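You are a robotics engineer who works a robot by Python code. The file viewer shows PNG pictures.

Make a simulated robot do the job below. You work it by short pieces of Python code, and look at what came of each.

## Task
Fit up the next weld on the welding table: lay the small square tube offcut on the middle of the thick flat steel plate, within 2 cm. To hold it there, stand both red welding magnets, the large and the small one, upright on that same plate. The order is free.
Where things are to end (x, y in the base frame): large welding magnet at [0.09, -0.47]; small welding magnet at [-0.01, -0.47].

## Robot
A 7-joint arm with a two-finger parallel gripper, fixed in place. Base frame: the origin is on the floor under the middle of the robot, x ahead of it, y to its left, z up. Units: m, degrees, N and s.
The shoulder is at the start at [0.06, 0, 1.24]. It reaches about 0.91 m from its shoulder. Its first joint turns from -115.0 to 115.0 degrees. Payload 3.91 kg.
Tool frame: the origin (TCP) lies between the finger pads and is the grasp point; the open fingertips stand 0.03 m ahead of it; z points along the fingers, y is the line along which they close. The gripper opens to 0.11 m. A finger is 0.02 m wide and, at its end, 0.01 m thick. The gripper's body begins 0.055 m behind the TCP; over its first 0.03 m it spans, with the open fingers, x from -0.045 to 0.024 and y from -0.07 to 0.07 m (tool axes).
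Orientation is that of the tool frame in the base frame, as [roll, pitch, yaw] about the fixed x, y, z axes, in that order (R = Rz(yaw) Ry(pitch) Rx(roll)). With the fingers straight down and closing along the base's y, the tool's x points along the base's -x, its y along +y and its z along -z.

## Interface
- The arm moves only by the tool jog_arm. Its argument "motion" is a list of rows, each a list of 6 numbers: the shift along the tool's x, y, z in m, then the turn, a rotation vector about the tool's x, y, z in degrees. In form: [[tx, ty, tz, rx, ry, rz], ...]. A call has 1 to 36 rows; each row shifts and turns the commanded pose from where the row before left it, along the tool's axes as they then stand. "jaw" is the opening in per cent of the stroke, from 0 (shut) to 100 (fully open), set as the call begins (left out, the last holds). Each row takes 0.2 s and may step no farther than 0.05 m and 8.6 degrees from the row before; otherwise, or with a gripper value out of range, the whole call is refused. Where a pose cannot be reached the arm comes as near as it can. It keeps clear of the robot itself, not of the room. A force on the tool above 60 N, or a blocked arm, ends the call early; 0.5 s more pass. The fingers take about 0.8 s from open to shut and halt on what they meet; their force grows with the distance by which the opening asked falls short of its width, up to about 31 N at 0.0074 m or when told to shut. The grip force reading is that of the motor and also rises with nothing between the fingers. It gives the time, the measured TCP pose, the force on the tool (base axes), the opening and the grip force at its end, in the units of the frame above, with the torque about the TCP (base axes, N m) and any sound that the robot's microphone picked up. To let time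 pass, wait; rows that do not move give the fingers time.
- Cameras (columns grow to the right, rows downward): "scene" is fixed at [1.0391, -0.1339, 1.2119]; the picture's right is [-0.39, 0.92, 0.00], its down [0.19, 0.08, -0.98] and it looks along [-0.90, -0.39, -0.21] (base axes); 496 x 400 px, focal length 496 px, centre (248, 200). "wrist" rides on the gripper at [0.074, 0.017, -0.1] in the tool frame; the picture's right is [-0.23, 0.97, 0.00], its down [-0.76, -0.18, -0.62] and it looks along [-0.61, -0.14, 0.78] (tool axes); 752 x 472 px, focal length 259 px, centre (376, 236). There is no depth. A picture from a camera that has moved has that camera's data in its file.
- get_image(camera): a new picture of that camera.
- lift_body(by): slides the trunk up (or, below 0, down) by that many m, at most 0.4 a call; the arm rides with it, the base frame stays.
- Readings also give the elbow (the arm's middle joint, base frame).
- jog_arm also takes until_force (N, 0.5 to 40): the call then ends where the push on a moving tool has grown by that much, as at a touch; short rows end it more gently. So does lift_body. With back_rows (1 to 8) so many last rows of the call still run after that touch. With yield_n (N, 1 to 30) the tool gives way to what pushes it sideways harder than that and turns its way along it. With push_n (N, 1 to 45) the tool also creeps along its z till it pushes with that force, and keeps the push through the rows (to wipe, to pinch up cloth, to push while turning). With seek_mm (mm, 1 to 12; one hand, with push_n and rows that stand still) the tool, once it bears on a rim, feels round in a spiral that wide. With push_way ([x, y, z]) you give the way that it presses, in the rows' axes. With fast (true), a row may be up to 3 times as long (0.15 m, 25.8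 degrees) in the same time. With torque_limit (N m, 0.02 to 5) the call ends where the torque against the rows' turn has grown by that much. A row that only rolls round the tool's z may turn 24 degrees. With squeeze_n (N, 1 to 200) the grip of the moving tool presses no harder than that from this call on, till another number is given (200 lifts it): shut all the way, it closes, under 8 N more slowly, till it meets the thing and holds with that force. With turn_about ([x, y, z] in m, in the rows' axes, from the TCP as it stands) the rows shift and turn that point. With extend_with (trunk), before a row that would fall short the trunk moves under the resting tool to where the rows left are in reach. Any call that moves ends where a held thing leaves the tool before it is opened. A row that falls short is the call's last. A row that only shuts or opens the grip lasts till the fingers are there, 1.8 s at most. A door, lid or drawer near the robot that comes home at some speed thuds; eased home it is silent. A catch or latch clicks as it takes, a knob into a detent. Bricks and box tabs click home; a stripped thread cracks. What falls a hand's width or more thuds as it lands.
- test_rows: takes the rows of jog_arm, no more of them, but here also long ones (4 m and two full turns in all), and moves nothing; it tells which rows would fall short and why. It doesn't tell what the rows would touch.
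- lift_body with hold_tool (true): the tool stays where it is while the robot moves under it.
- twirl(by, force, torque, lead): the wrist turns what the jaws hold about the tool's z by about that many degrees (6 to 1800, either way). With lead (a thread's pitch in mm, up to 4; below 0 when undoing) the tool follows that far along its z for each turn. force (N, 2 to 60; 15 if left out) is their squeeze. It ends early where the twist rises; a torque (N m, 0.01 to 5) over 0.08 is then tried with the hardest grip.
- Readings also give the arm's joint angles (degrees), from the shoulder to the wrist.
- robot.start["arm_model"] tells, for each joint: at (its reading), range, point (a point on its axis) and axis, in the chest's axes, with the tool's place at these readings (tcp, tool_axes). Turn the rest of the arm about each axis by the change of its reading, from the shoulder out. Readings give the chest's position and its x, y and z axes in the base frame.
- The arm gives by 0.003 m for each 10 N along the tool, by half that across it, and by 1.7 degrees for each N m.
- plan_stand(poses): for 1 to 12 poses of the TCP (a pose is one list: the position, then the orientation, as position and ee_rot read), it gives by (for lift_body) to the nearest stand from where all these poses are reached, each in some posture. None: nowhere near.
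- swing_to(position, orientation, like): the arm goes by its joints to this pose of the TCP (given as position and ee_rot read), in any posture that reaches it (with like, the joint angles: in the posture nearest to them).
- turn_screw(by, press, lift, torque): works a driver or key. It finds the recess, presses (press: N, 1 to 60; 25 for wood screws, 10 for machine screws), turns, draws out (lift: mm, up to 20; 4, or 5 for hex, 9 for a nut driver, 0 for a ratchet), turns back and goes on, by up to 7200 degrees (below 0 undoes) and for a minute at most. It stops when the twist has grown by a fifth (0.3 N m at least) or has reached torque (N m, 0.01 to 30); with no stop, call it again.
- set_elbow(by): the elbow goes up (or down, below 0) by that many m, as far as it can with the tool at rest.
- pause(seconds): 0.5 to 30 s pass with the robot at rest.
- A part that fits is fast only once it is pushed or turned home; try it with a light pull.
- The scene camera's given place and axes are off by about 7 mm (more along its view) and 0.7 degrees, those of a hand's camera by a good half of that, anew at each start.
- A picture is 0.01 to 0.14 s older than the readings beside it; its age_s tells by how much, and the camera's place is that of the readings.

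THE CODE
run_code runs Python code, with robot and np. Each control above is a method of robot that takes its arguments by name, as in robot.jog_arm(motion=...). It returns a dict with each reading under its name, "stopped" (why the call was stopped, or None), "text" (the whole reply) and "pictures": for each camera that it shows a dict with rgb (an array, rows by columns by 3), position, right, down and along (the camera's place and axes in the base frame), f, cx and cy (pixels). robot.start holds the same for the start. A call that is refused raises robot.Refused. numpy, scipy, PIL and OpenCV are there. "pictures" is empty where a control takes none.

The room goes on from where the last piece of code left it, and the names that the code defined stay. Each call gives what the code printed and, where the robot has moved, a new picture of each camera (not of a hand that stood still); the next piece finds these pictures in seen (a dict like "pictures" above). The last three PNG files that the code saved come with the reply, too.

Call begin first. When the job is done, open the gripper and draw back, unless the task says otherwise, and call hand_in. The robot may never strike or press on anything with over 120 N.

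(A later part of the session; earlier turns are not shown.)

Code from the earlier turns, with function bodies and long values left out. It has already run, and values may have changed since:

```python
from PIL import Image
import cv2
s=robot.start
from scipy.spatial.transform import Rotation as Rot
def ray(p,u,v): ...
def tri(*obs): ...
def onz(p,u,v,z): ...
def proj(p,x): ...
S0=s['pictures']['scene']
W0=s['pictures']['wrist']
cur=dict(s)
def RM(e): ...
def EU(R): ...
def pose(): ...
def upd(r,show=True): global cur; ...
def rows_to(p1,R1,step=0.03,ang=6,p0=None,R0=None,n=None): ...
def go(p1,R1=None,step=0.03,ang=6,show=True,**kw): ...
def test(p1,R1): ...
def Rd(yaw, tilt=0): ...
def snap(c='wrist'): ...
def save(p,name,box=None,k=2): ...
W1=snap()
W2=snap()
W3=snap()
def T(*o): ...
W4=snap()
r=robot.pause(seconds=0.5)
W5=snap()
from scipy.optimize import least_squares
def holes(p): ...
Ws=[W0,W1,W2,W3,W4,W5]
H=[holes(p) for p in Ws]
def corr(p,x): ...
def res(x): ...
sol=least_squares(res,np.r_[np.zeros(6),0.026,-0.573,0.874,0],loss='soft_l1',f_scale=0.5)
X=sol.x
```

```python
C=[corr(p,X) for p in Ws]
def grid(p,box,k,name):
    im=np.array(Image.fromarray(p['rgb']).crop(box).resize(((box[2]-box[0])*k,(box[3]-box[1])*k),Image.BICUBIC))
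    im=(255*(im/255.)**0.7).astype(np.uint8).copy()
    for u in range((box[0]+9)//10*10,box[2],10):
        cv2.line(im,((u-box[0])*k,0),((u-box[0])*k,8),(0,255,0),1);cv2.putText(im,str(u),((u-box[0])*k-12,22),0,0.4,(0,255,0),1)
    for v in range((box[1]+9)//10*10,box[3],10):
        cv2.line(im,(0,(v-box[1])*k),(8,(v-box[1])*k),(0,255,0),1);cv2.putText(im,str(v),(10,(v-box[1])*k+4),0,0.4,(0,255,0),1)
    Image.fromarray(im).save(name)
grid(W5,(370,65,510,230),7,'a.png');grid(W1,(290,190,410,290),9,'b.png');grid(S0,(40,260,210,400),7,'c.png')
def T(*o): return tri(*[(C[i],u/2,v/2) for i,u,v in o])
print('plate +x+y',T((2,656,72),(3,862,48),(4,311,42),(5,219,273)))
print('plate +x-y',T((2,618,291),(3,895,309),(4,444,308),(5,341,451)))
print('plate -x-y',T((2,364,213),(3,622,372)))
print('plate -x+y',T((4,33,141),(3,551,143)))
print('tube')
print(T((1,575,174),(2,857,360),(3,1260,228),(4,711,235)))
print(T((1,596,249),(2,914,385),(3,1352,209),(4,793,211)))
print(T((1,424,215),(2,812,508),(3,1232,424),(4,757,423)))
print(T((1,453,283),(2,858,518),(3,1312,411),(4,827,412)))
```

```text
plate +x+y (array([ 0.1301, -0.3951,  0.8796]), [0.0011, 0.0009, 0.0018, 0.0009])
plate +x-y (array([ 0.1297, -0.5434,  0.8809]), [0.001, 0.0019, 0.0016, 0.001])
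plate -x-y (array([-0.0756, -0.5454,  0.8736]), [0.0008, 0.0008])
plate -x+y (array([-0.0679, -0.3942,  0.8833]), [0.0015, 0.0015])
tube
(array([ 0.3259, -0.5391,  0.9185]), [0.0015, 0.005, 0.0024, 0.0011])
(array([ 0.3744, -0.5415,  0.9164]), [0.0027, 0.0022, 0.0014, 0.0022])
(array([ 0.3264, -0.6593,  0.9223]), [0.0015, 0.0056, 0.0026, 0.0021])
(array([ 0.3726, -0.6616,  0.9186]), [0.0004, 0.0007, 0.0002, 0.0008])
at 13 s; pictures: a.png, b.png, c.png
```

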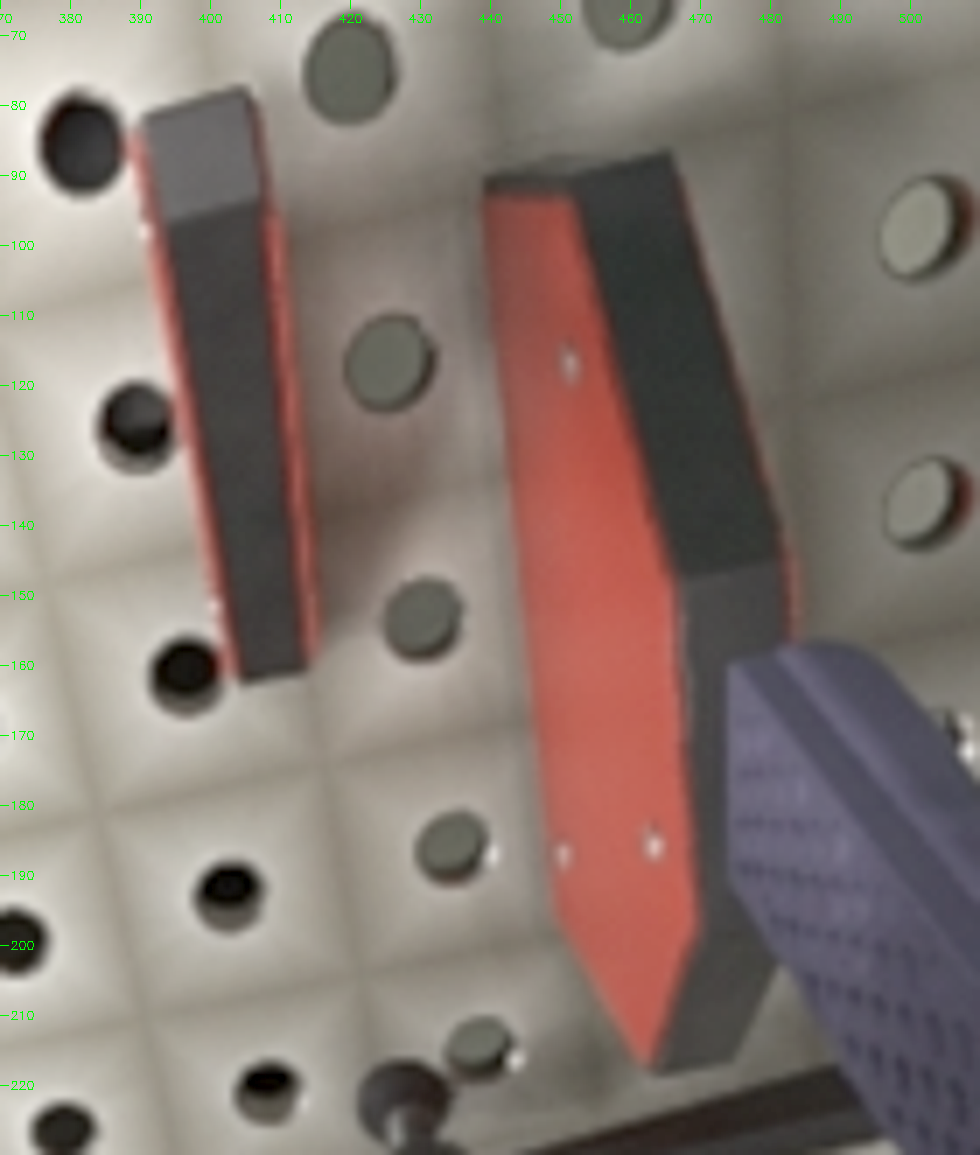

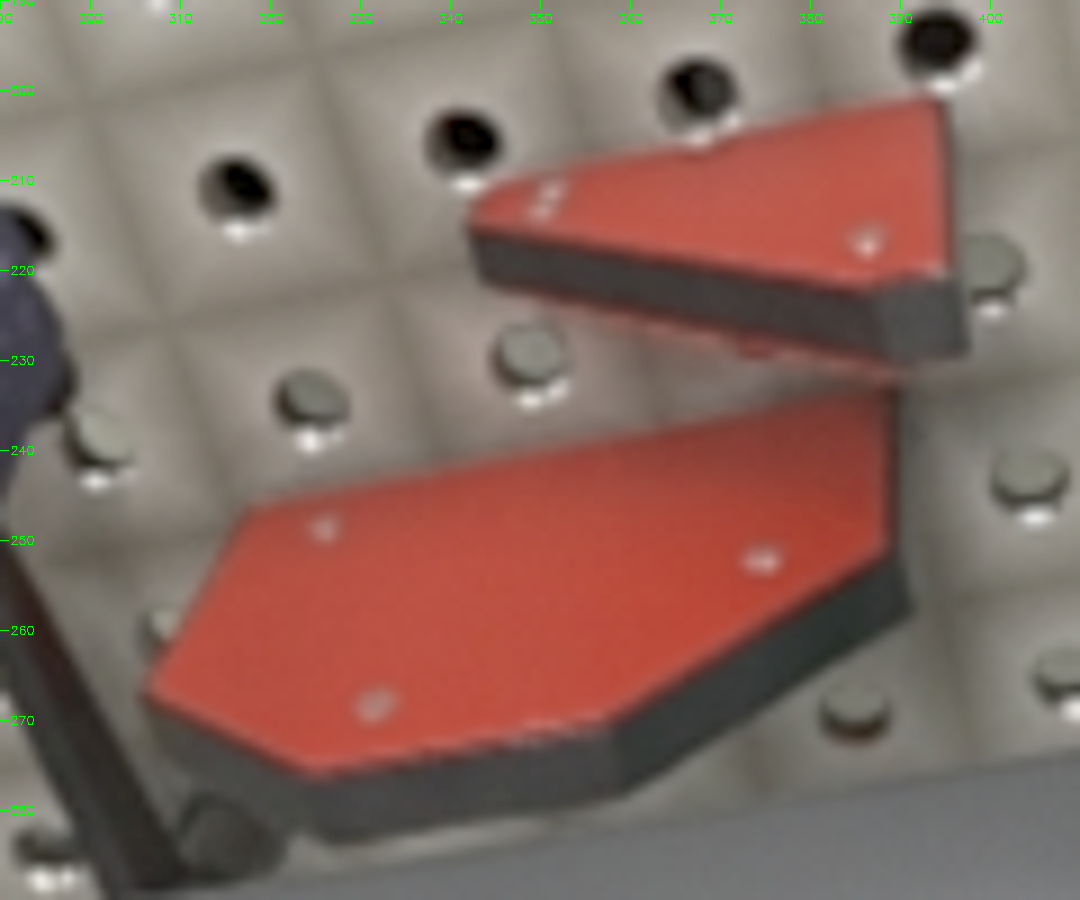

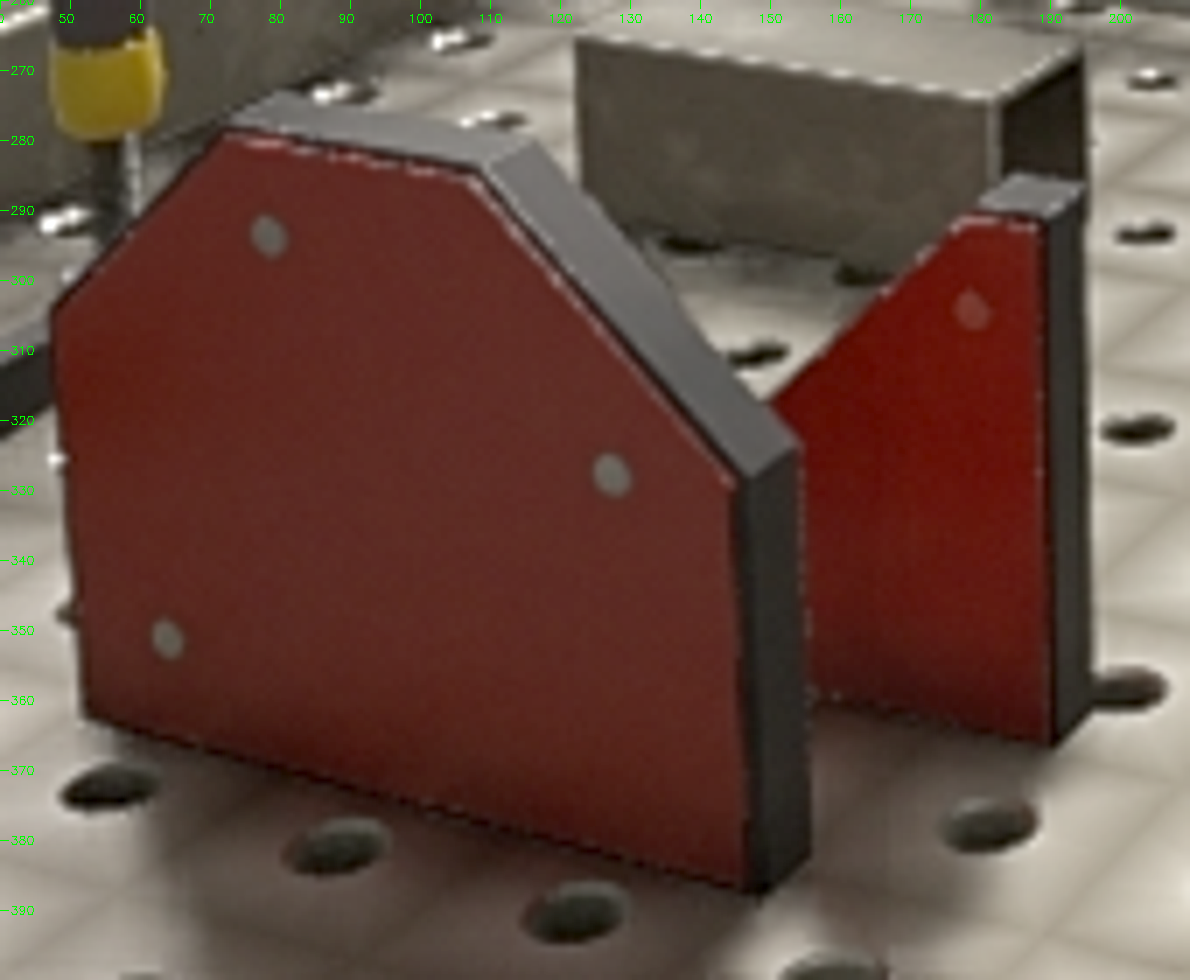

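```python
a=lambda u,v:(C[5],370+u/7,65+v/7)
b=lambda u,v:(C[1],290+u/9,190+v/9)
print('small top -x,+y',tri(a(143,115),b(950,278)))
print('small top +x,+y',tri(a(247,86),b(968,352)))
print('small top -x,-y',tri(a(165,225),b(875,292)))
print('small top +x,-y',tri(a(262,202),b(890,362)))
print('small low -x',tri(a(238,685),b(468,228)))
print('small low +x',tri(a(308,670),b(482,285)))
print('small base +y',onz(*b(940,95),0.871),'base -y',onz(*b(500,183),0.871))
print('large shoulder+y -x',tri(a(576,180),b(893,548)))
print('large shoulder+y +x',tri(a(670,152),b(912,610)))
print('large top+y -x',tri(a(678,580),b(608,728)))
print('large top+y +x',tri(a(782,558),b(628,795)))
print('large top-y -x',tri(a(703,930),b(308,782)))
print('large shoulder-y -x',tri(a(650,1073),b(143,697)))
print('large base+y -x',tri(a(484,180),b(895,385)), onz(*a(484,180),0.871))
print('large base-y -x',tri(a(555,915),b(248,510)), onz(*a(555,915),0.871))
print('rivets',tri(a(570,362),b(761,560)),tri(a(655,846),b(374,705)),tri(a(562,854),b(324,527)))
print('clamp', T((4,1340,378),(0,103,606)), T((4,1082,292),(5,855,445)))
for nm,p,R in [('tube',[0.35,-0.6,0.905],Rd(-90,0)),('small',[0.54,-0.455,0.93],Rd(-90,0)),('small',[0.54,-0.455,0.93],Rd(-90,-15)),('large',[0.61,-0.52,0.945],Rd(-90,-30)),('large',[0.61,-0.52,0.945],Rd(-90,-40)),('large up',[0.61,-0.50,1.03],Rd(-90,-35))]:
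    print(nm,robot.plan_stand(poses=[list(p)+list(map(float,EU(R)))])['text'])
```

```text
small top -x,+y (array([ 0.5354, -0.4281,  0.9788]), [0.0, 0.0])
small top +x,+y (array([ 0.5496, -0.4281,  0.9764]), [0.0, 0.0])
small top -x,-y (array([ 0.5357, -0.4411,  0.9771]), [0.0004, 0.0004])
small top +x,-y (array([ 0.5493, -0.4416,  0.9745]), [0.0004, 0.0004])
small low -x (array([ 0.5347, -0.5249,  0.8975]), [0.0002, 0.0002])
small low +x (array([ 0.5489, -0.5269,  0.8916]), [0.0001, 0.0001])
small base +y [ 0.5358 -0.4289  0.871 ] base -y [ 0.5345 -0.5225  0.871 ]
large shoulder+y -x (array([ 0.597 , -0.451 ,  0.9475]), [0.0002, 0.0002])
large shoulder+y +x (array([ 0.6112, -0.4506,  0.9461]), [0.0001, 0.0001])
large top+y -x (array([ 0.5951, -0.4997,  0.9981]), [0.0003, 0.0003])
large top+y +x (array([ 0.6094, -0.5003,  0.9968]), [0.0004, 0.0004])
large top-y -x (array([ 0.5949, -0.5526,  0.9984]), [0.0002, 0.0002])
large shoulder-y -x (array([ 0.5938, -0.596 ,  0.9577]), [0.0001, 0.0001])
large base+y -x (array([ 0.5966, -0.451 ,  0.8717]), [0.0005, 0.0005]) [ 0.5968 -0.4506  0.871 ]
large base-y -x (array([ 0.5936, -0.5963,  0.8771]), [0.0007, 0.0007]) [ 0.5945 -0.5981  0.871 ]
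rivets (array([ 0.5932, -0.4753,  0.9499]), [0.0001, 0.0001]) (array([ 0.5935, -0.5451,  0.9781]), [0.0002, 0.0002]) (array([ 0.5933, -0.5747,  0.8955]), [0.0001, 0.0001])
clamp (array([ 0.5525, -0.6336,  1.0539]), [0.0009, 0.0009]) (array([ 0.5542, -0.6362,  0.8705]), [0.0011, 0.0011])
tube by: -0.1
small by: -0.1
small by: -0.1
large by: None
large by: None
large up by: None
at 13 s; pictures: scene, wrist
```

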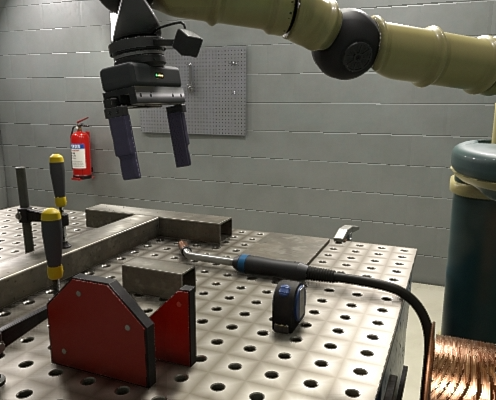

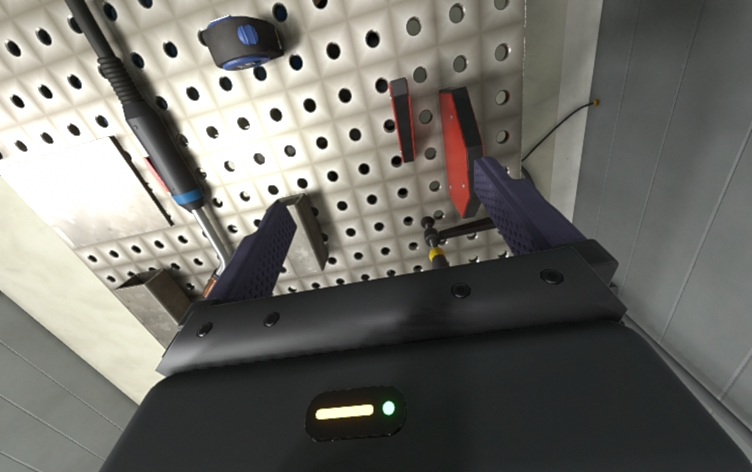

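```python
am=s['arm_model']
def fk(q,ch=None):
    R=np.eye(3);t=np.zeros(3);pts=[]
    for i in range(7):
        ax=np.array(am['axis'][i]);pt=np.array(am['point'][i])
        pts.append(R@pt+t)
        Ri=Rot.from_rotvec(ax/np.linalg.norm(ax)*np.radians(q[i]-am['at'][i])).as_matrix()
        t=t+R@(pt-Ri@pt);R=R@Ri
    if ch is None: ch=np.array(cur['chest position'])
    return R@np.array(am['tcp'])+t+ch,R@np.array(am['tool_axes']).T,np.array(pts)+ch
print(fk(cur['joint angles'])[0],cur['position'])
for yaw in (-90,90):
  for t in (20,30,40,50,60,70):
    out=[]
    for p in ([0.603,-0.52,0.945],[0.603,-0.50,0.95],[0.603,-0.48,0.95],[0.603,-0.51,0.97]):
        R=Rd(yaw,-t if yaw<0 else t)
        out.append(robot.plan_stand(poses=[list(p)+list(map(float,EU(R)))])['text'])
    print(yaw,t,out)
```

```text
[ 0.5139 -0.4895  1.1518] [0.5139, -0.4907, 1.1525]
-90 20 ['by: None', 'by: None', 'by: None', 'by: None']
-90 30 ['by: None', 'by: None', 'by: -0.1', 'by: None']
-90 40 ['by: -0.1', 'by: -0.1', 'by: -0.1', 'by: -0.1']
-90 50 ['by: -0.1', 'by: -0.1', 'by: -0.1', 'by: -0.1']
-90 60 ['by: -0.2', 'by: -0.2', 'by: -0.2', 'by: -0.1']
-90 70 ['by: -0.2', 'by: -0.2', 'by: -0.2', 'by: -0.2']
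90 20 ['by: None', 'by: None', 'by: None', 'by: None']
90 30 ['by: None', 'by: None', 'by: -0.1', 'by: None']
90 40 ['by: -0.1', 'by: -0.1', 'by: -0.1', 'by: -0.1']
90 50 ['by: -0.1', 'by: -0.1', 'by: -0.1', 'by: -0.1']
90 60 ['by: -0.2', 'by: -0.2', 'by: -0.2', 'by: -0.1']
90 70 ['by: -0.2', 'by: -0.2', 'by: -0.2', 'by: -0.2']
at 13 s; pictures: scene, wrist
```

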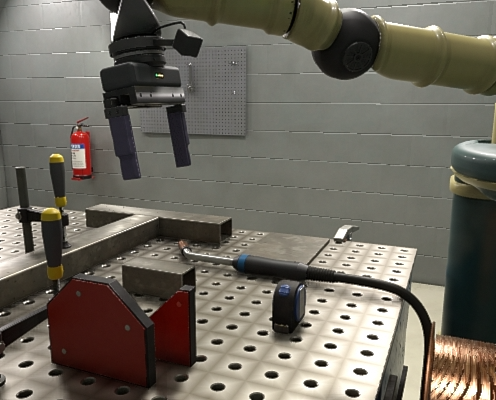

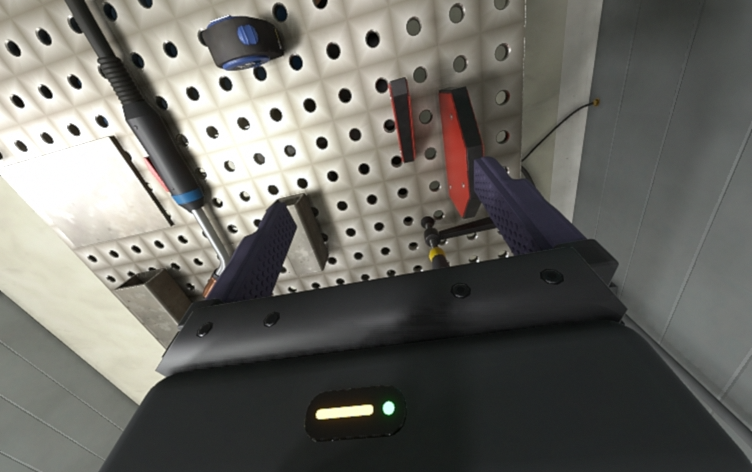

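```python
r=go([0.42,-0.52,1.16],Rd(-90,0))
r=go([0.35,-0.60,1.14],Rd(-90,0))
r=upd(robot.lift_body(by=-0.1))
r=go([0.35,-0.60,0.99],Rd(-90,0),step=0.02,jaw=75)
r=upd(robot.pause(seconds=0.5))
W6=corr(snap(),X)
def draw(p,segs,name,box=None,k=3):
    if box is None: box=(0,0,p['rgb'].shape[1],p['rgb'].shape[0])
    im=np.array(Image.fromarray(p['rgb']).crop(box).resize(((box[2]-box[0])*k,(box[3]-box[1])*k),Image.BICUBIC)).copy()
    for sg in segs:
        pts=np.array([(proj(p,x)-box[:2])*k for x in sg]).round().astype(np.int32)
        cv2.polylines(im,[pts],True,(0,255,0),1,cv2.LINE_AA)
    Image.fromarray(im).save(name)
def rect(cx,cy,z,hx,hy): return [[cx-hx,cy-hy,z],[cx+hx,cy-hy,z],[cx+hx,cy+hy,z],[cx-hx,cy+hy,z]]
draw(W6,[rect(0.35,-0.6,0.921,0.025,0.06)],'a.png',(200,0,600,320))
```

```text
{'t': 14.9, 'position': [0.42, -0.5187, 1.1566], 'ee_rot': [180.0, 0.1, 89.9], 'ft_force': [-1.6, -0.9, -0.5], 'ft_torque': [0.02, 0.01, 0.04], 'width': 0.1102, 'finger_force': 0.0, 'joint angles': [42.4, 54.8, -29.1, 60.7, 25.2, 70.1, 20.7], 'elbow': [0.299, -0.2403, 1.4352], 'stopped': None} []
{'t': 16.2, 'position': [0.3506, -0.6015, 1.1444], 'ee_rot': [180.0, 0.0, 89.9], 'ft_force': [-0.6, -0.6, 0.6], 'ft_torque': [-0.02, 0.01, -0.03], 'width': 0.1102, 'finger_force': 0.1, 'joint angles': [54.9, 62.8, -27.8, 44.7, 25.3, 76.9, 15.3], 'elbow': [0.2535, -0.3069, 1.3872], 'stopped': None} []
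{'t': 18.0, 'position': [0.3508, -0.6014, 1.0463], 'ee_rot': [-179.9, 0.1, 89.9], 'ft_force': [-0.1, 0.0, -0.5], 'ft_torque': [-0.03, 0.0, -0.01], 'width': 0.1102, 'finger_force': 0.1, 'joint angles': [55.0, 62.9, -27.8, 44.6, 25.3, 76.8, 15.4], 'elbow': [0.2542, -0.3051, 1.2891], 'stopped': None} []
{'t': 19.1, 'position': [0.3519, -0.5986, 0.9904], 'ee_rot': [-179.9, 0.1, 89.9], 'ft_force': [-0.8, 0.2, -0.1], 'ft_torque': [0.01, 0.02, 0.0], 'width': 0.0833, 'finger_force': 0.0, 'joint angles': [54.4, 65.6, -26.8, 49.3, 26.0, 69.7, 14.2], 'elbow': [0.259, -0.3074, 1.2709], 'stopped': None} []
{'t': 19.6, 'position': [0.3521, -0.5986, 0.9906], 'ee_rot': [-179.9, 0.1, 89.9], 'ft_force': [-0.6, -0.6, 0.0], 'ft_torque': [0.01, -0.01, 0.02], 'width': 0.0833, 'finger_force': 0.0, 'joint angles': [54.4, 65.6, -26.8, 49.3, 25.9, 69.7, 14.3], 'elbow': [0.259, -0.3074, 1.2709], 'stopped': None} []
at 20 s; pictures: scene, wrist, a.png
```

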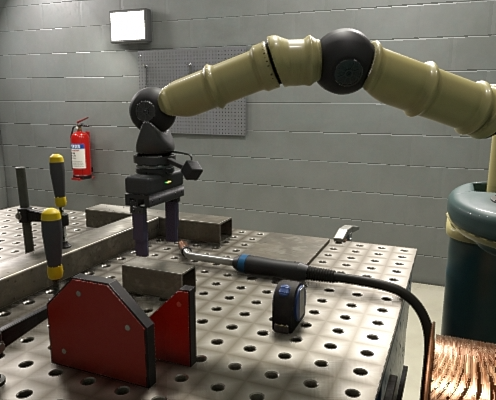

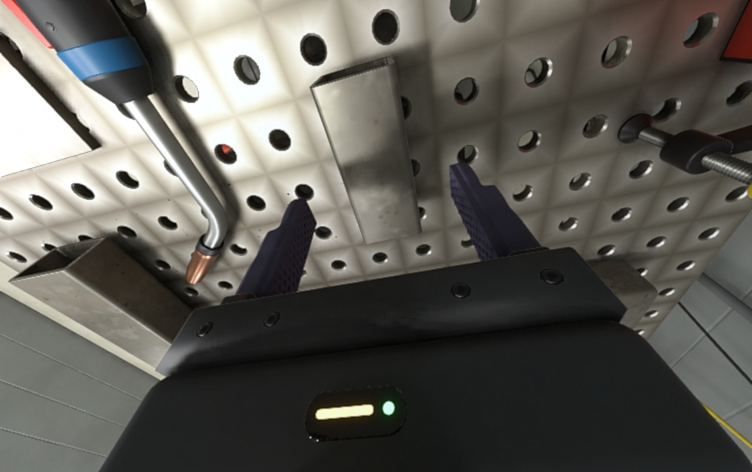

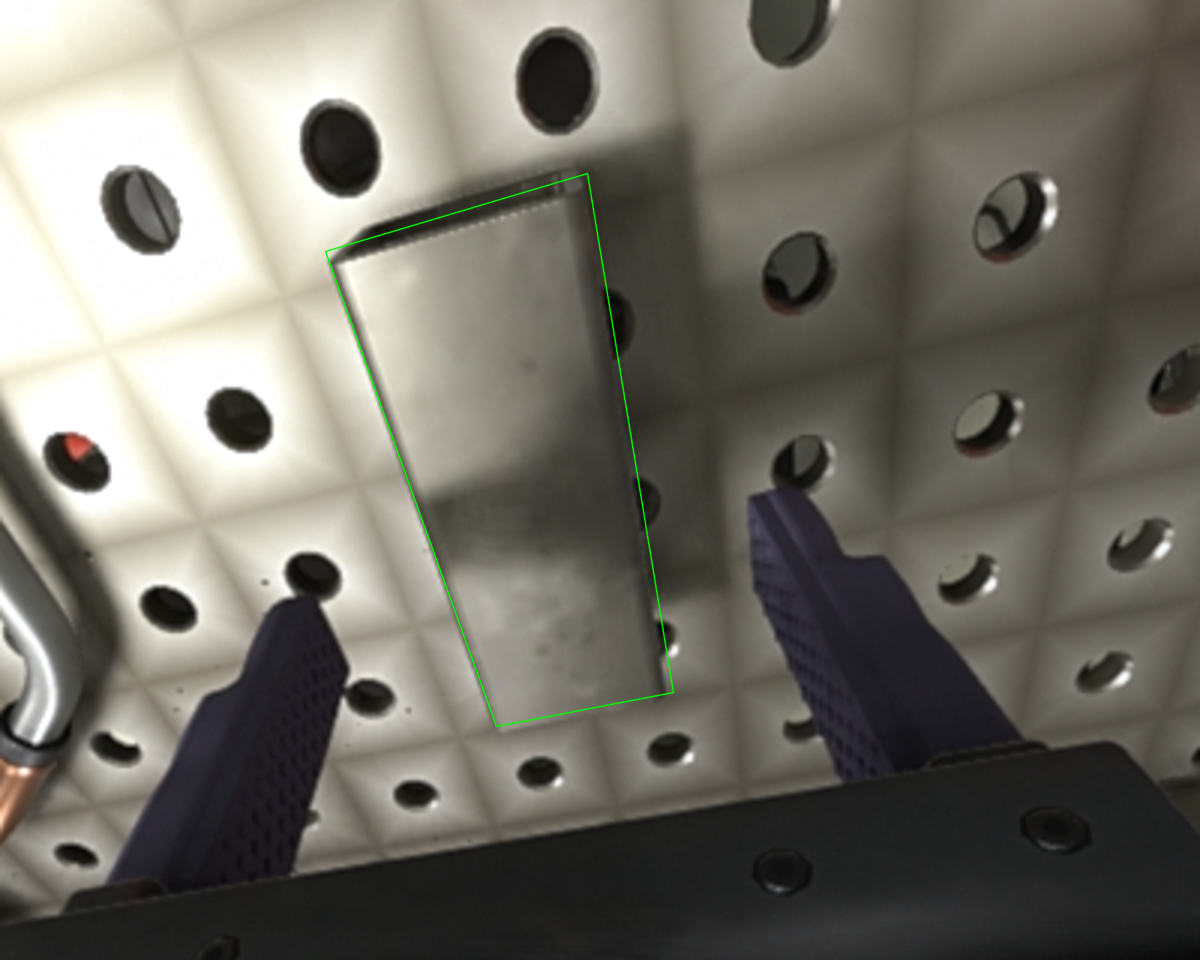

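```python
Z=[0]*6
def fine(p,R,n=2,**kw):
    for i in range(n):
        p0,R0=pose()
        if np.linalg.norm(p0-p)<0.0008 and np.degrees(np.linalg.norm(Rot.from_matrix(R0.T@R).as_rotvec()))<0.25: break
        r=upd(robot.jog_arm(motion=rows_to(p,R,0.01,2)+[Z,Z],**kw),False)
        if r['stopped']: break
    upd(cur)
Rt=Rd(-90.4,0)
fine(np.array([0.3497,-0.6012,0.965]),Rt)
r=go([0.3497,-0.6012,0.908],Rt,step=0.01,until_force=6)
fine(np.array([0.3497,-0.6012,0.908]),Rt)
r=upd(robot.jog_arm(motion=[Z]*7,jaw=0))
```

```text
{'t': 21.3, 'position': [0.3494, -0.6014, 0.9641], 'ee_rot': [179.6, -0.2, 89.5], 'ft_force': [0.4, 0.2, 1.7], 'ft_torque': [-0.02, 0.02, -0.02], 'width': 0.0833, 'finger_force': 0.0, 'joint angles': [55.1, 67.6, -26.0, 49.4, 26.6, 67.5, 14.1], 'elbow': [0.262, -0.3157, 1.2638], 'stopped': None} []
{'t': 22.5, 'position': [0.3493, -0.6014, 0.9591], 'ee_rot': [179.3, -0.3, 89.4], 'ft_force': [-1.1, -0.6, 1.7], 'ft_torque': [0.0, -0.07, 0.0], 'width': 0.0833, 'finger_force': 0.1, 'joint angles': [55.1, 67.9, -25.7, 49.8, 26.7, 66.7, 14.0], 'elbow': [0.2581, -0.3136, 1.2569], 'stopped': "stopped in row 2: the force on the tool changed by as much as was asked; the commanded pose now lies on the row's line, as far along as the tool got"} []
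{'t': 24.1, 'position': [0.3502, -0.6056, 0.9538], 'ee_rot': [174.0, 0.1, 90.4], 'ft_force': [-1.2, 0.9, -0.9], 'ft_torque': [-0.04, -0.08, -0.03], 'width': 0.0833, 'finger_force': 0.1, 'joint angles': [57.8, 67.2, -22.0, 51.4, 29.0, 63.6, 9.9], 'elbow': [0.2463, -0.3223, 1.2542], 'stopped': 'stopped in row 6: the force on the tool passed its limit at 62 N (the readings are from after the stop); the commanded pose is now the measured one'} []
{'t': 26.4, 'position': [0.351, -0.6069, 0.9498], 'ee_rot': [176.2, 0.4, 90.6], 'ft_force': [0.8, -0.2, 0.3], 'ft_torque': [-0.03, 0.01, -0.01], 'width': 0.0002, 'finger_force': 24.2, 'joint angles': [56.7, 67.8, -23.2, 50.7, 27.8, 63.9, 11.3], 'elbow': [0.2525, -0.3214, 1.2537], 'stopped': None} []
at 26 s; hardest force stop 62 N; pictures: scene, wrist
```

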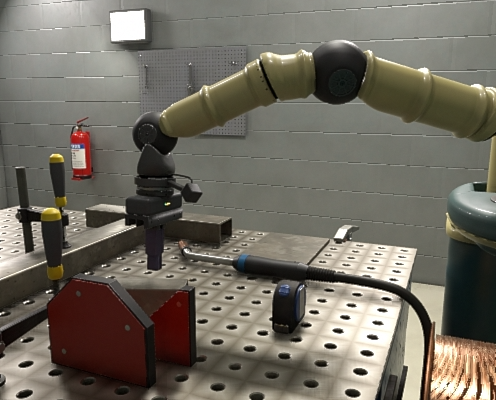

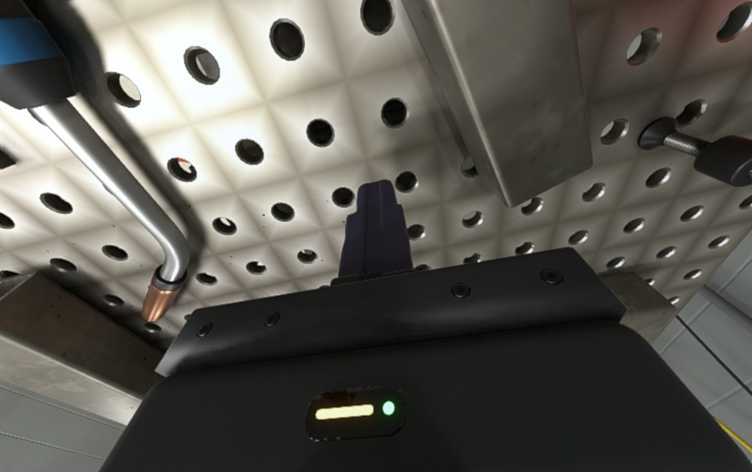

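```python
W7=corr(seen['wrist'],X);S7=seen['scene']
grid(S7,(40,200,260,400),5,'c.png')
p0,_=pose()
r=go([p0[0],p0[1],1.04],Rd(-90,0),step=0.015,until_force=8)
print(r['text'])
r=upd(robot.pause(seconds=0.5))
W8=corr(snap(),X);save(W8,'w.png')
```

```text
{'t': 30.5, 'position': [0.3501, -0.6062, 1.0425], 'ee_rot': [179.8, 0.0, 89.8], 'ft_force': [0.1, 0.3, -0.1], 'ft_torque': [-0.01, 0.04, 0.01], 'width': 0.0002, 'finger_force': 23.8, 'joint angles': [56.2, 63.5, -25.9, 43.1, 24.0, 76.8, 16.1], 'elbow': [0.2468, -0.3131, 1.2814], 'stopped': None} []
t: 30.5
position: [0.3501, -0.6062, 1.0425]
ee_rot: [179.8, 0.0, 89.8]
ft_force: [0.1, 0.3, -0.1]
ft_torque: [-0.01, 0.04, 0.01]
width: 0.0002
finger_force: 23.8
joint angles: [56.2, 63.5, -25.9, 43.1, 24.0, 76.8, 16.1]
elbow: [0.2468, -0.3131, 1.2814]
joints allow a turn about the tool's z of: [160.0, -200.0]
trunk travel left (down, up): [-0.728, 0.262]
chest position: [0.0003, -0.0015, 1.1408]
chest axes: [[1.0, 0.0, -0.0002], [0.0, 1.0, 0.0001], [0.0002, -0.0001, 1.0]]
stops so far: 1, the hardest at 62 N
{'t': 31.0, 'position': [0.35, -0.6061, 1.0424], 'ee_rot': [179.7, 0.1, 89.8], 'ft_force': [0.2, 0.3, 0.2], 'ft_torque': [-0.02, -0.03, -0.02], 'width': 0.0002, 'finger_force': 24.2, 'joint angles': [56.3, 63.6, -25.9, 43.0, 24.0, 76.9, 16.1], 'elbow': [0.2468, -0.3131, 1.2814], 'stopped': None} []
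at 31 s; pictures: scene, wrist, c.png, w.png
```

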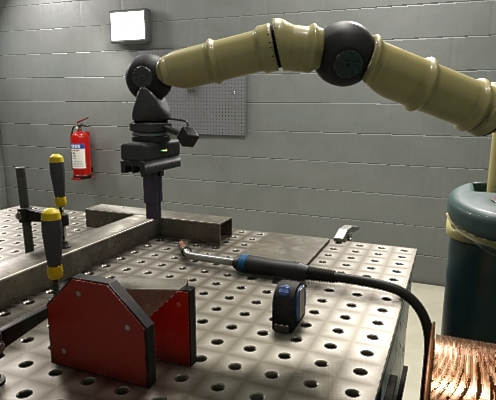

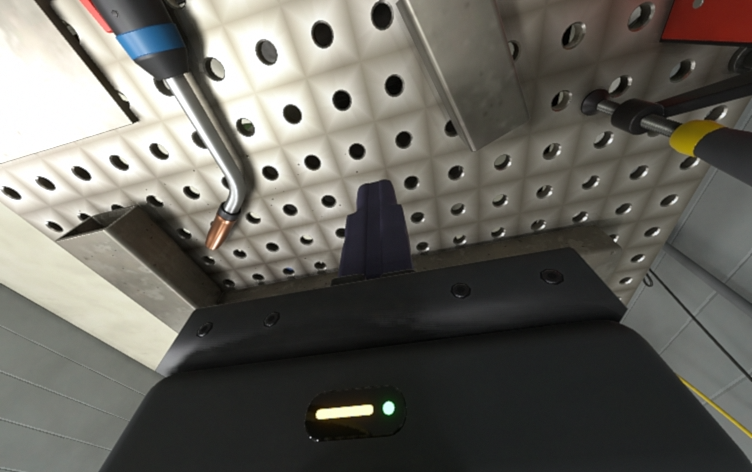

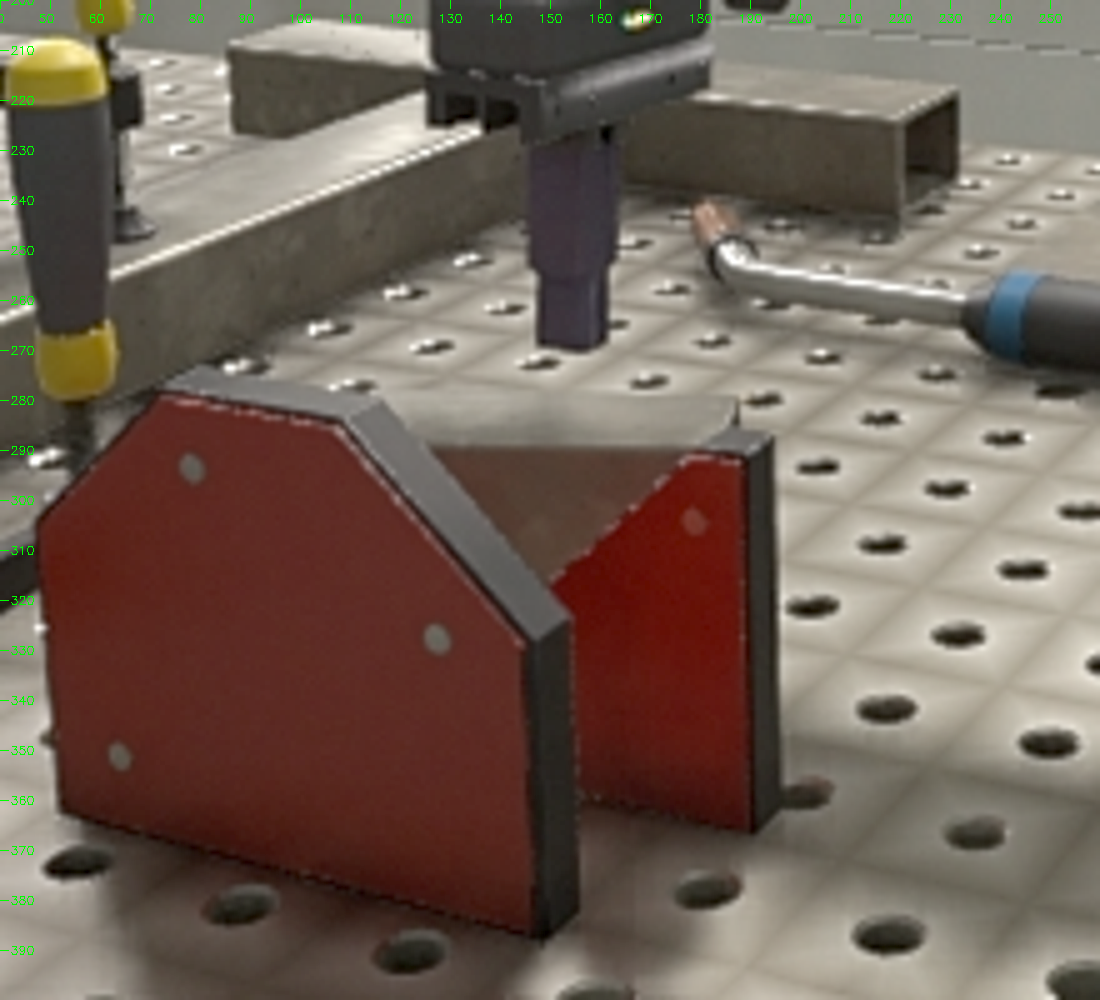

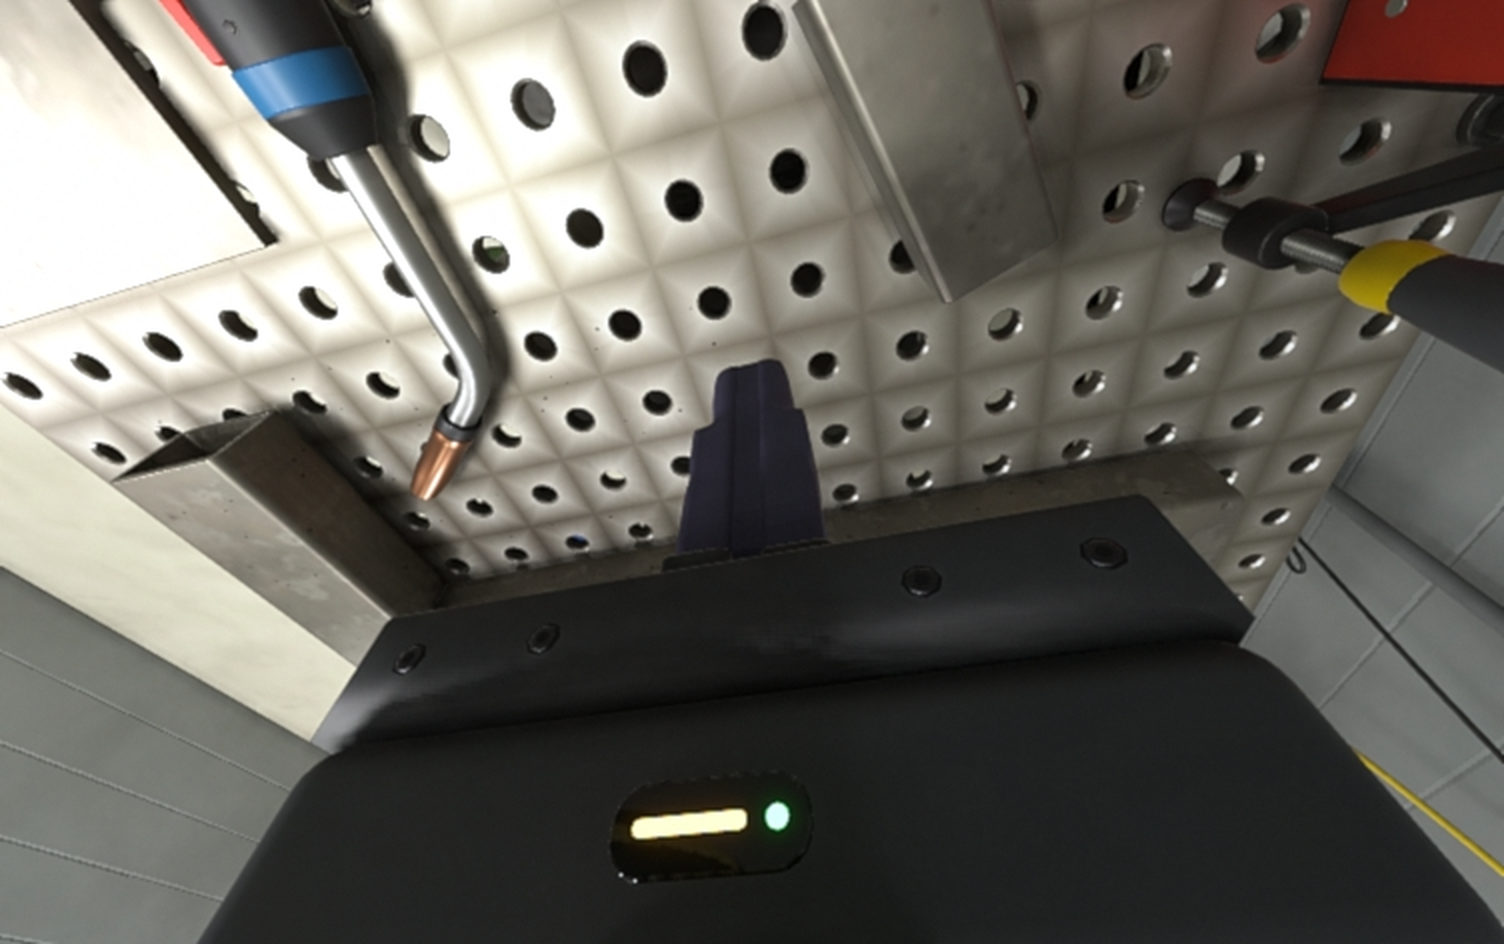

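```python
r=go([0.40,-0.53,1.06],Rd(-75,5),step=0.015,jaw=100)
r=upd(robot.pause(seconds=0.6))
W9=corr(snap(),X);grid(W9,(280,40,520,280),5,'a.png')
grid(W8,(380,0,560,170),6,'b.png')
print(tri((W7,511,207),(W8,475,151)),tri((W7,592,163),(W8,529,119)))
```

```text
{'t': 33.0, 'position': [0.4002, -0.5311, 1.0598], 'ee_rot': [-179.8, -5.2, 104.9], 'ft_force': [-0.3, 0.6, -0.4], 'ft_torque': [-0.01, 0.0, 0.0], 'width': 0.1099, 'finger_force': 0.1, 'joint angles': [48.7, 57.2, -22.9, 53.1, 20.5, 78.1, 7.3], 'elbow': [0.2799, -0.2683, 1.3238], 'stopped': None} []
{'t': 33.6, 'position': [0.4001, -0.5313, 1.0599], 'ee_rot': [-179.8, -5.2, 104.9], 'ft_force': [0.0, -0.8, 0.0], 'ft_torque': [0.0, -0.01, -0.01], 'width': 0.1099, 'finger_force': 0.1, 'joint angles': [48.7, 57.2, -22.9, 53.0, 20.5, 78.1, 7.3], 'elbow': [0.2799, -0.2683, 1.3238], 'stopped': None} []
(array([ 0.432 , -0.636 ,  0.9179]), [0.0001, 0.0001]) (array([ 0.4759, -0.6196,  0.9169]), [0.0009, 0.0009])
at 34 s; pictures: scene, wrist, a.png, b.png
```

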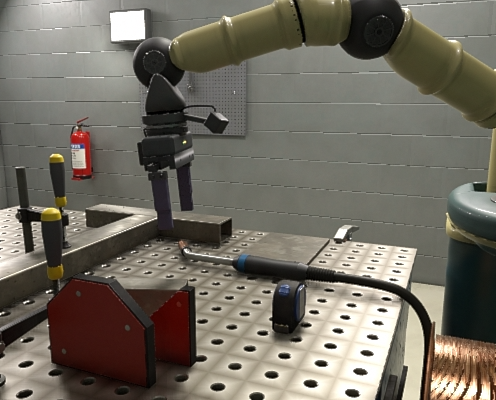

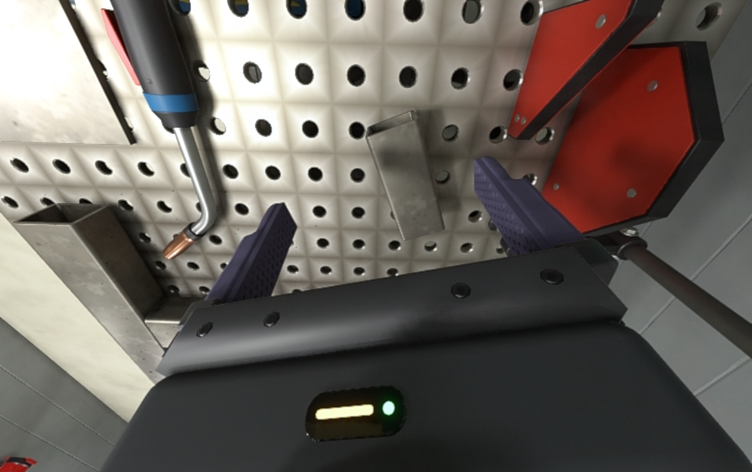

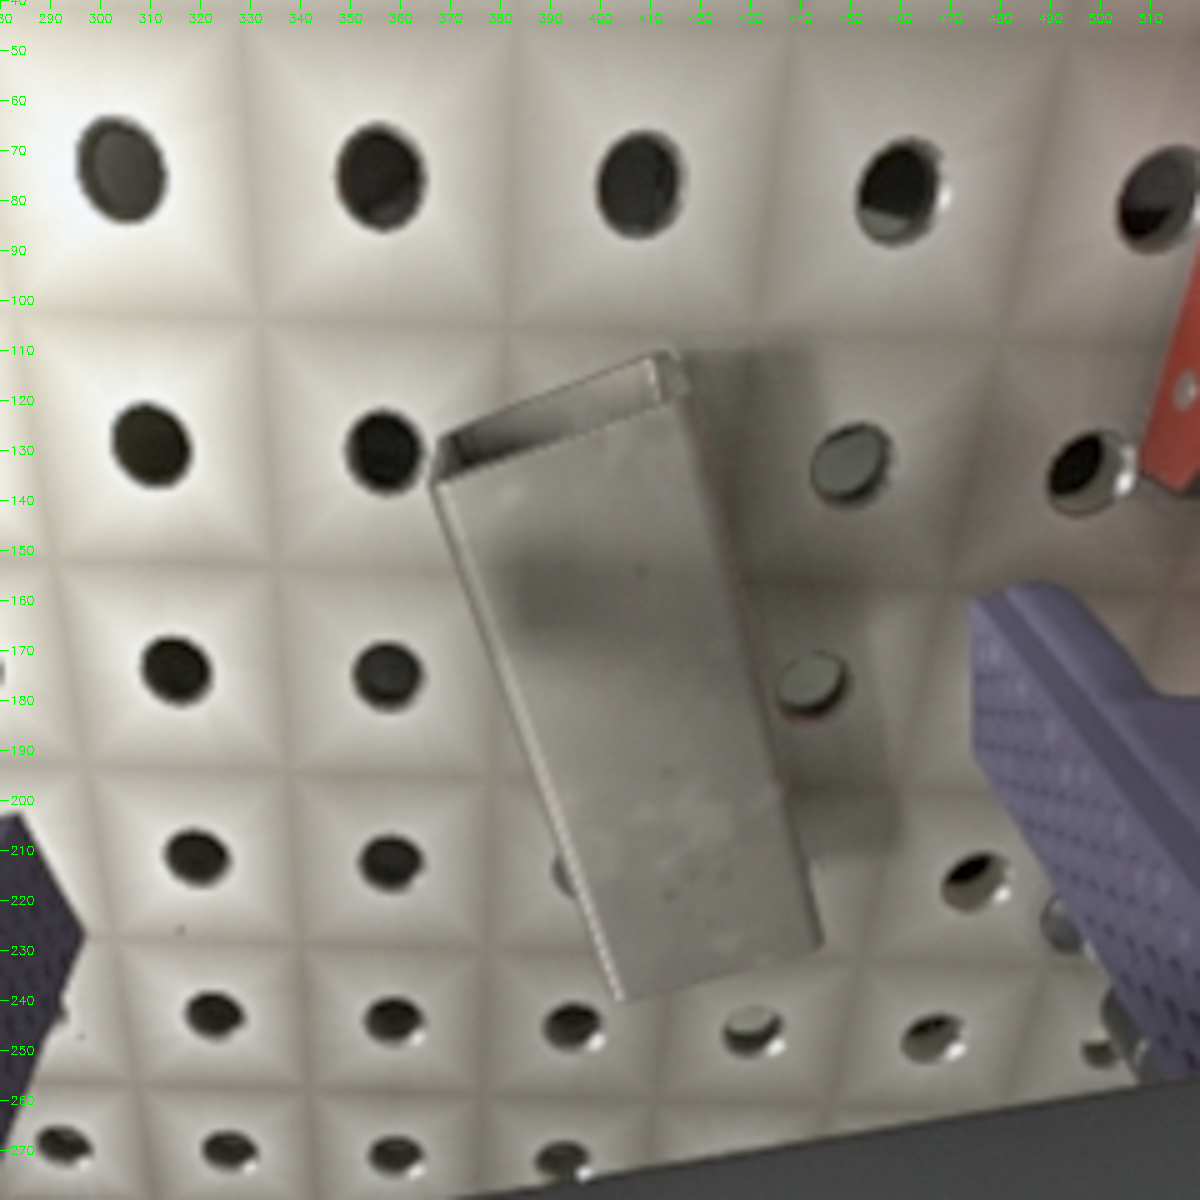

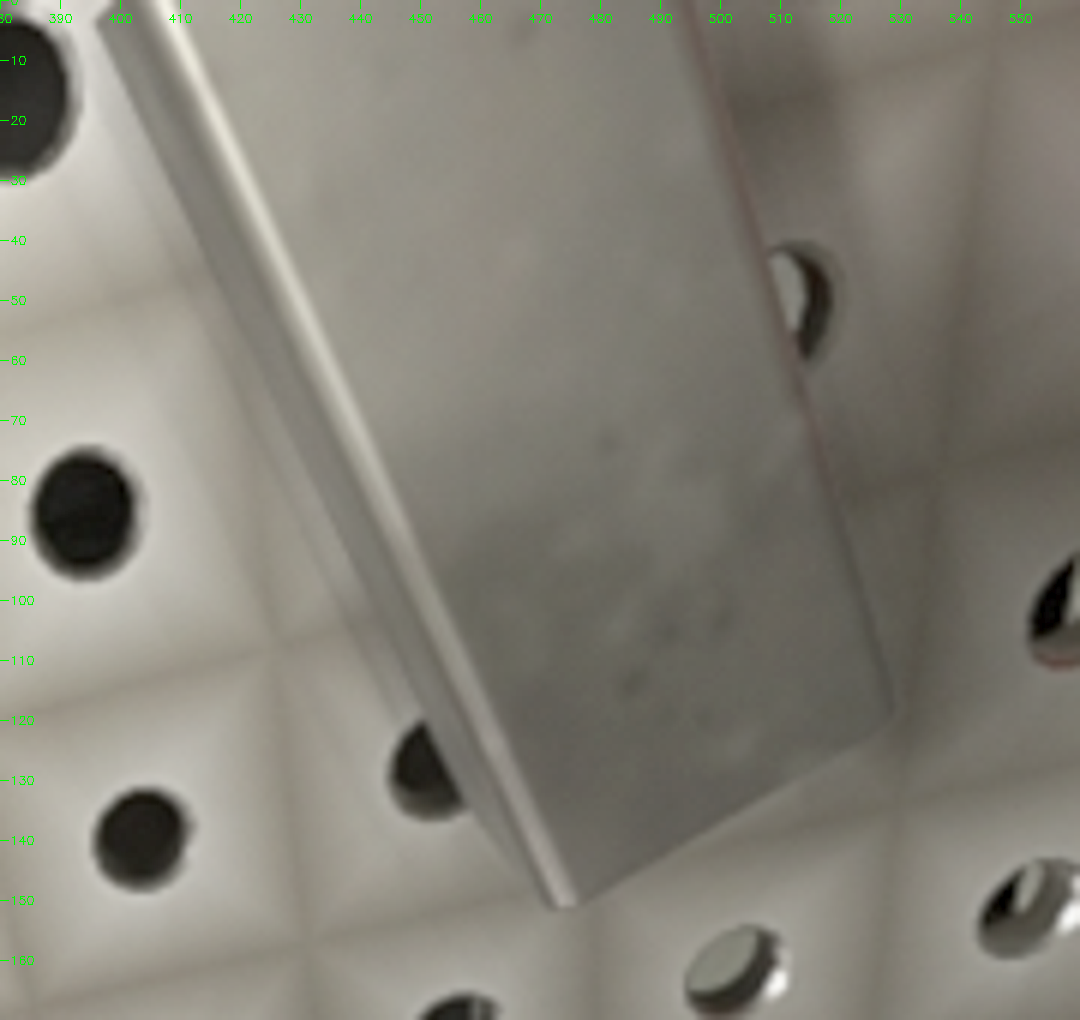

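```python
c=[onz(W9,280+u/5,40+v/5,0.919) for u,v in [(430,484),(692,392),(824,943),(618,1003)]]
c=np.array(c);print(c);ct=c.mean(0)
d=(c[2]+c[3]-c[0]-c[1]);yawT=np.degrees(np.arctan2(d[1],d[0]));print(ct,yawT,np.linalg.norm(d)/2,np.linalg.norm(c[1]-c[0]))
print(tri((W7,511,207),(W8,474,151),(W9,280+618/5,40+1003/5)))
def fine(p,R,n=2,**kw):
    p=np.array(p,float)
    for i in range(n):
        p0,R0=pose()
        e=np.linalg.norm(p0-p)
        if e<0.0008 and np.degrees(np.linalg.norm(Rot.from_matrix(R0.T@R).as_rotvec()))<0.25: break
        assert e<0.008,('too far for fine',e)
        r=upd(robot.jog_arm(motion=rows_to(p,R,0.01,2)+[Z,Z],**kw),False)
        if r['stopped']: break
    upd(cur)
Rt=Rd(yawT,0)
r=go([ct[0],ct[1],0.985],Rt,step=0.012,jaw=80)
assert not r['stopped']
fine([ct[0],ct[1],0.985],Rt)
W10=corr(snap(),X)
draw(W10,[c],'a.png',(200,0,600,320))
```

```text
[[ 0.3868 -0.522   0.919 ]
 [ 0.4325 -0.5057  0.919 ]
 [ 0.4739 -0.6175  0.919 ]
 [ 0.4296 -0.6351  0.919 ]]
[ 0.4307 -0.5701  0.919 ] -69.4996498299726 0.12006821585285984 0.04848856406203381
(array([ 0.4297, -0.6334,  0.9218]), [0.0006, 0.0006, 0.0005])
{'t': 35.7, 'position': [0.4329, -0.5688, 0.9841], 'ee_rot': [179.9, 0.1, 110.8], 'ft_force': [0.8, -0.5, 1.2], 'ft_torque': [0.01, 0.02, 0.01], 'width': 0.0881, 'finger_force': 0.0, 'joint angles': [50.2, 68.3, -21.0, 42.2, 20.6, 71.7, 4.4], 'elbow': [0.2876, -0.2977, 1.2538], 'stopped': None} []
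{'t': 37.3, 'position': [0.4306, -0.5701, 0.9836], 'ee_rot': [180.0, -0.1, 110.6], 'ft_force': [-0.6, -0.4, 0.5], 'ft_torque': [0.01, 0.01, 0.02], 'width': 0.0881, 'finger_force': 0.0, 'joint angles': [50.7, 68.9, -20.9, 40.9, 20.5, 72.8, 4.6], 'elbow': [0.2891, -0.2962, 1.2495], 'stopped': None} []
at 37 s; pictures: scene, wrist, a.png
```

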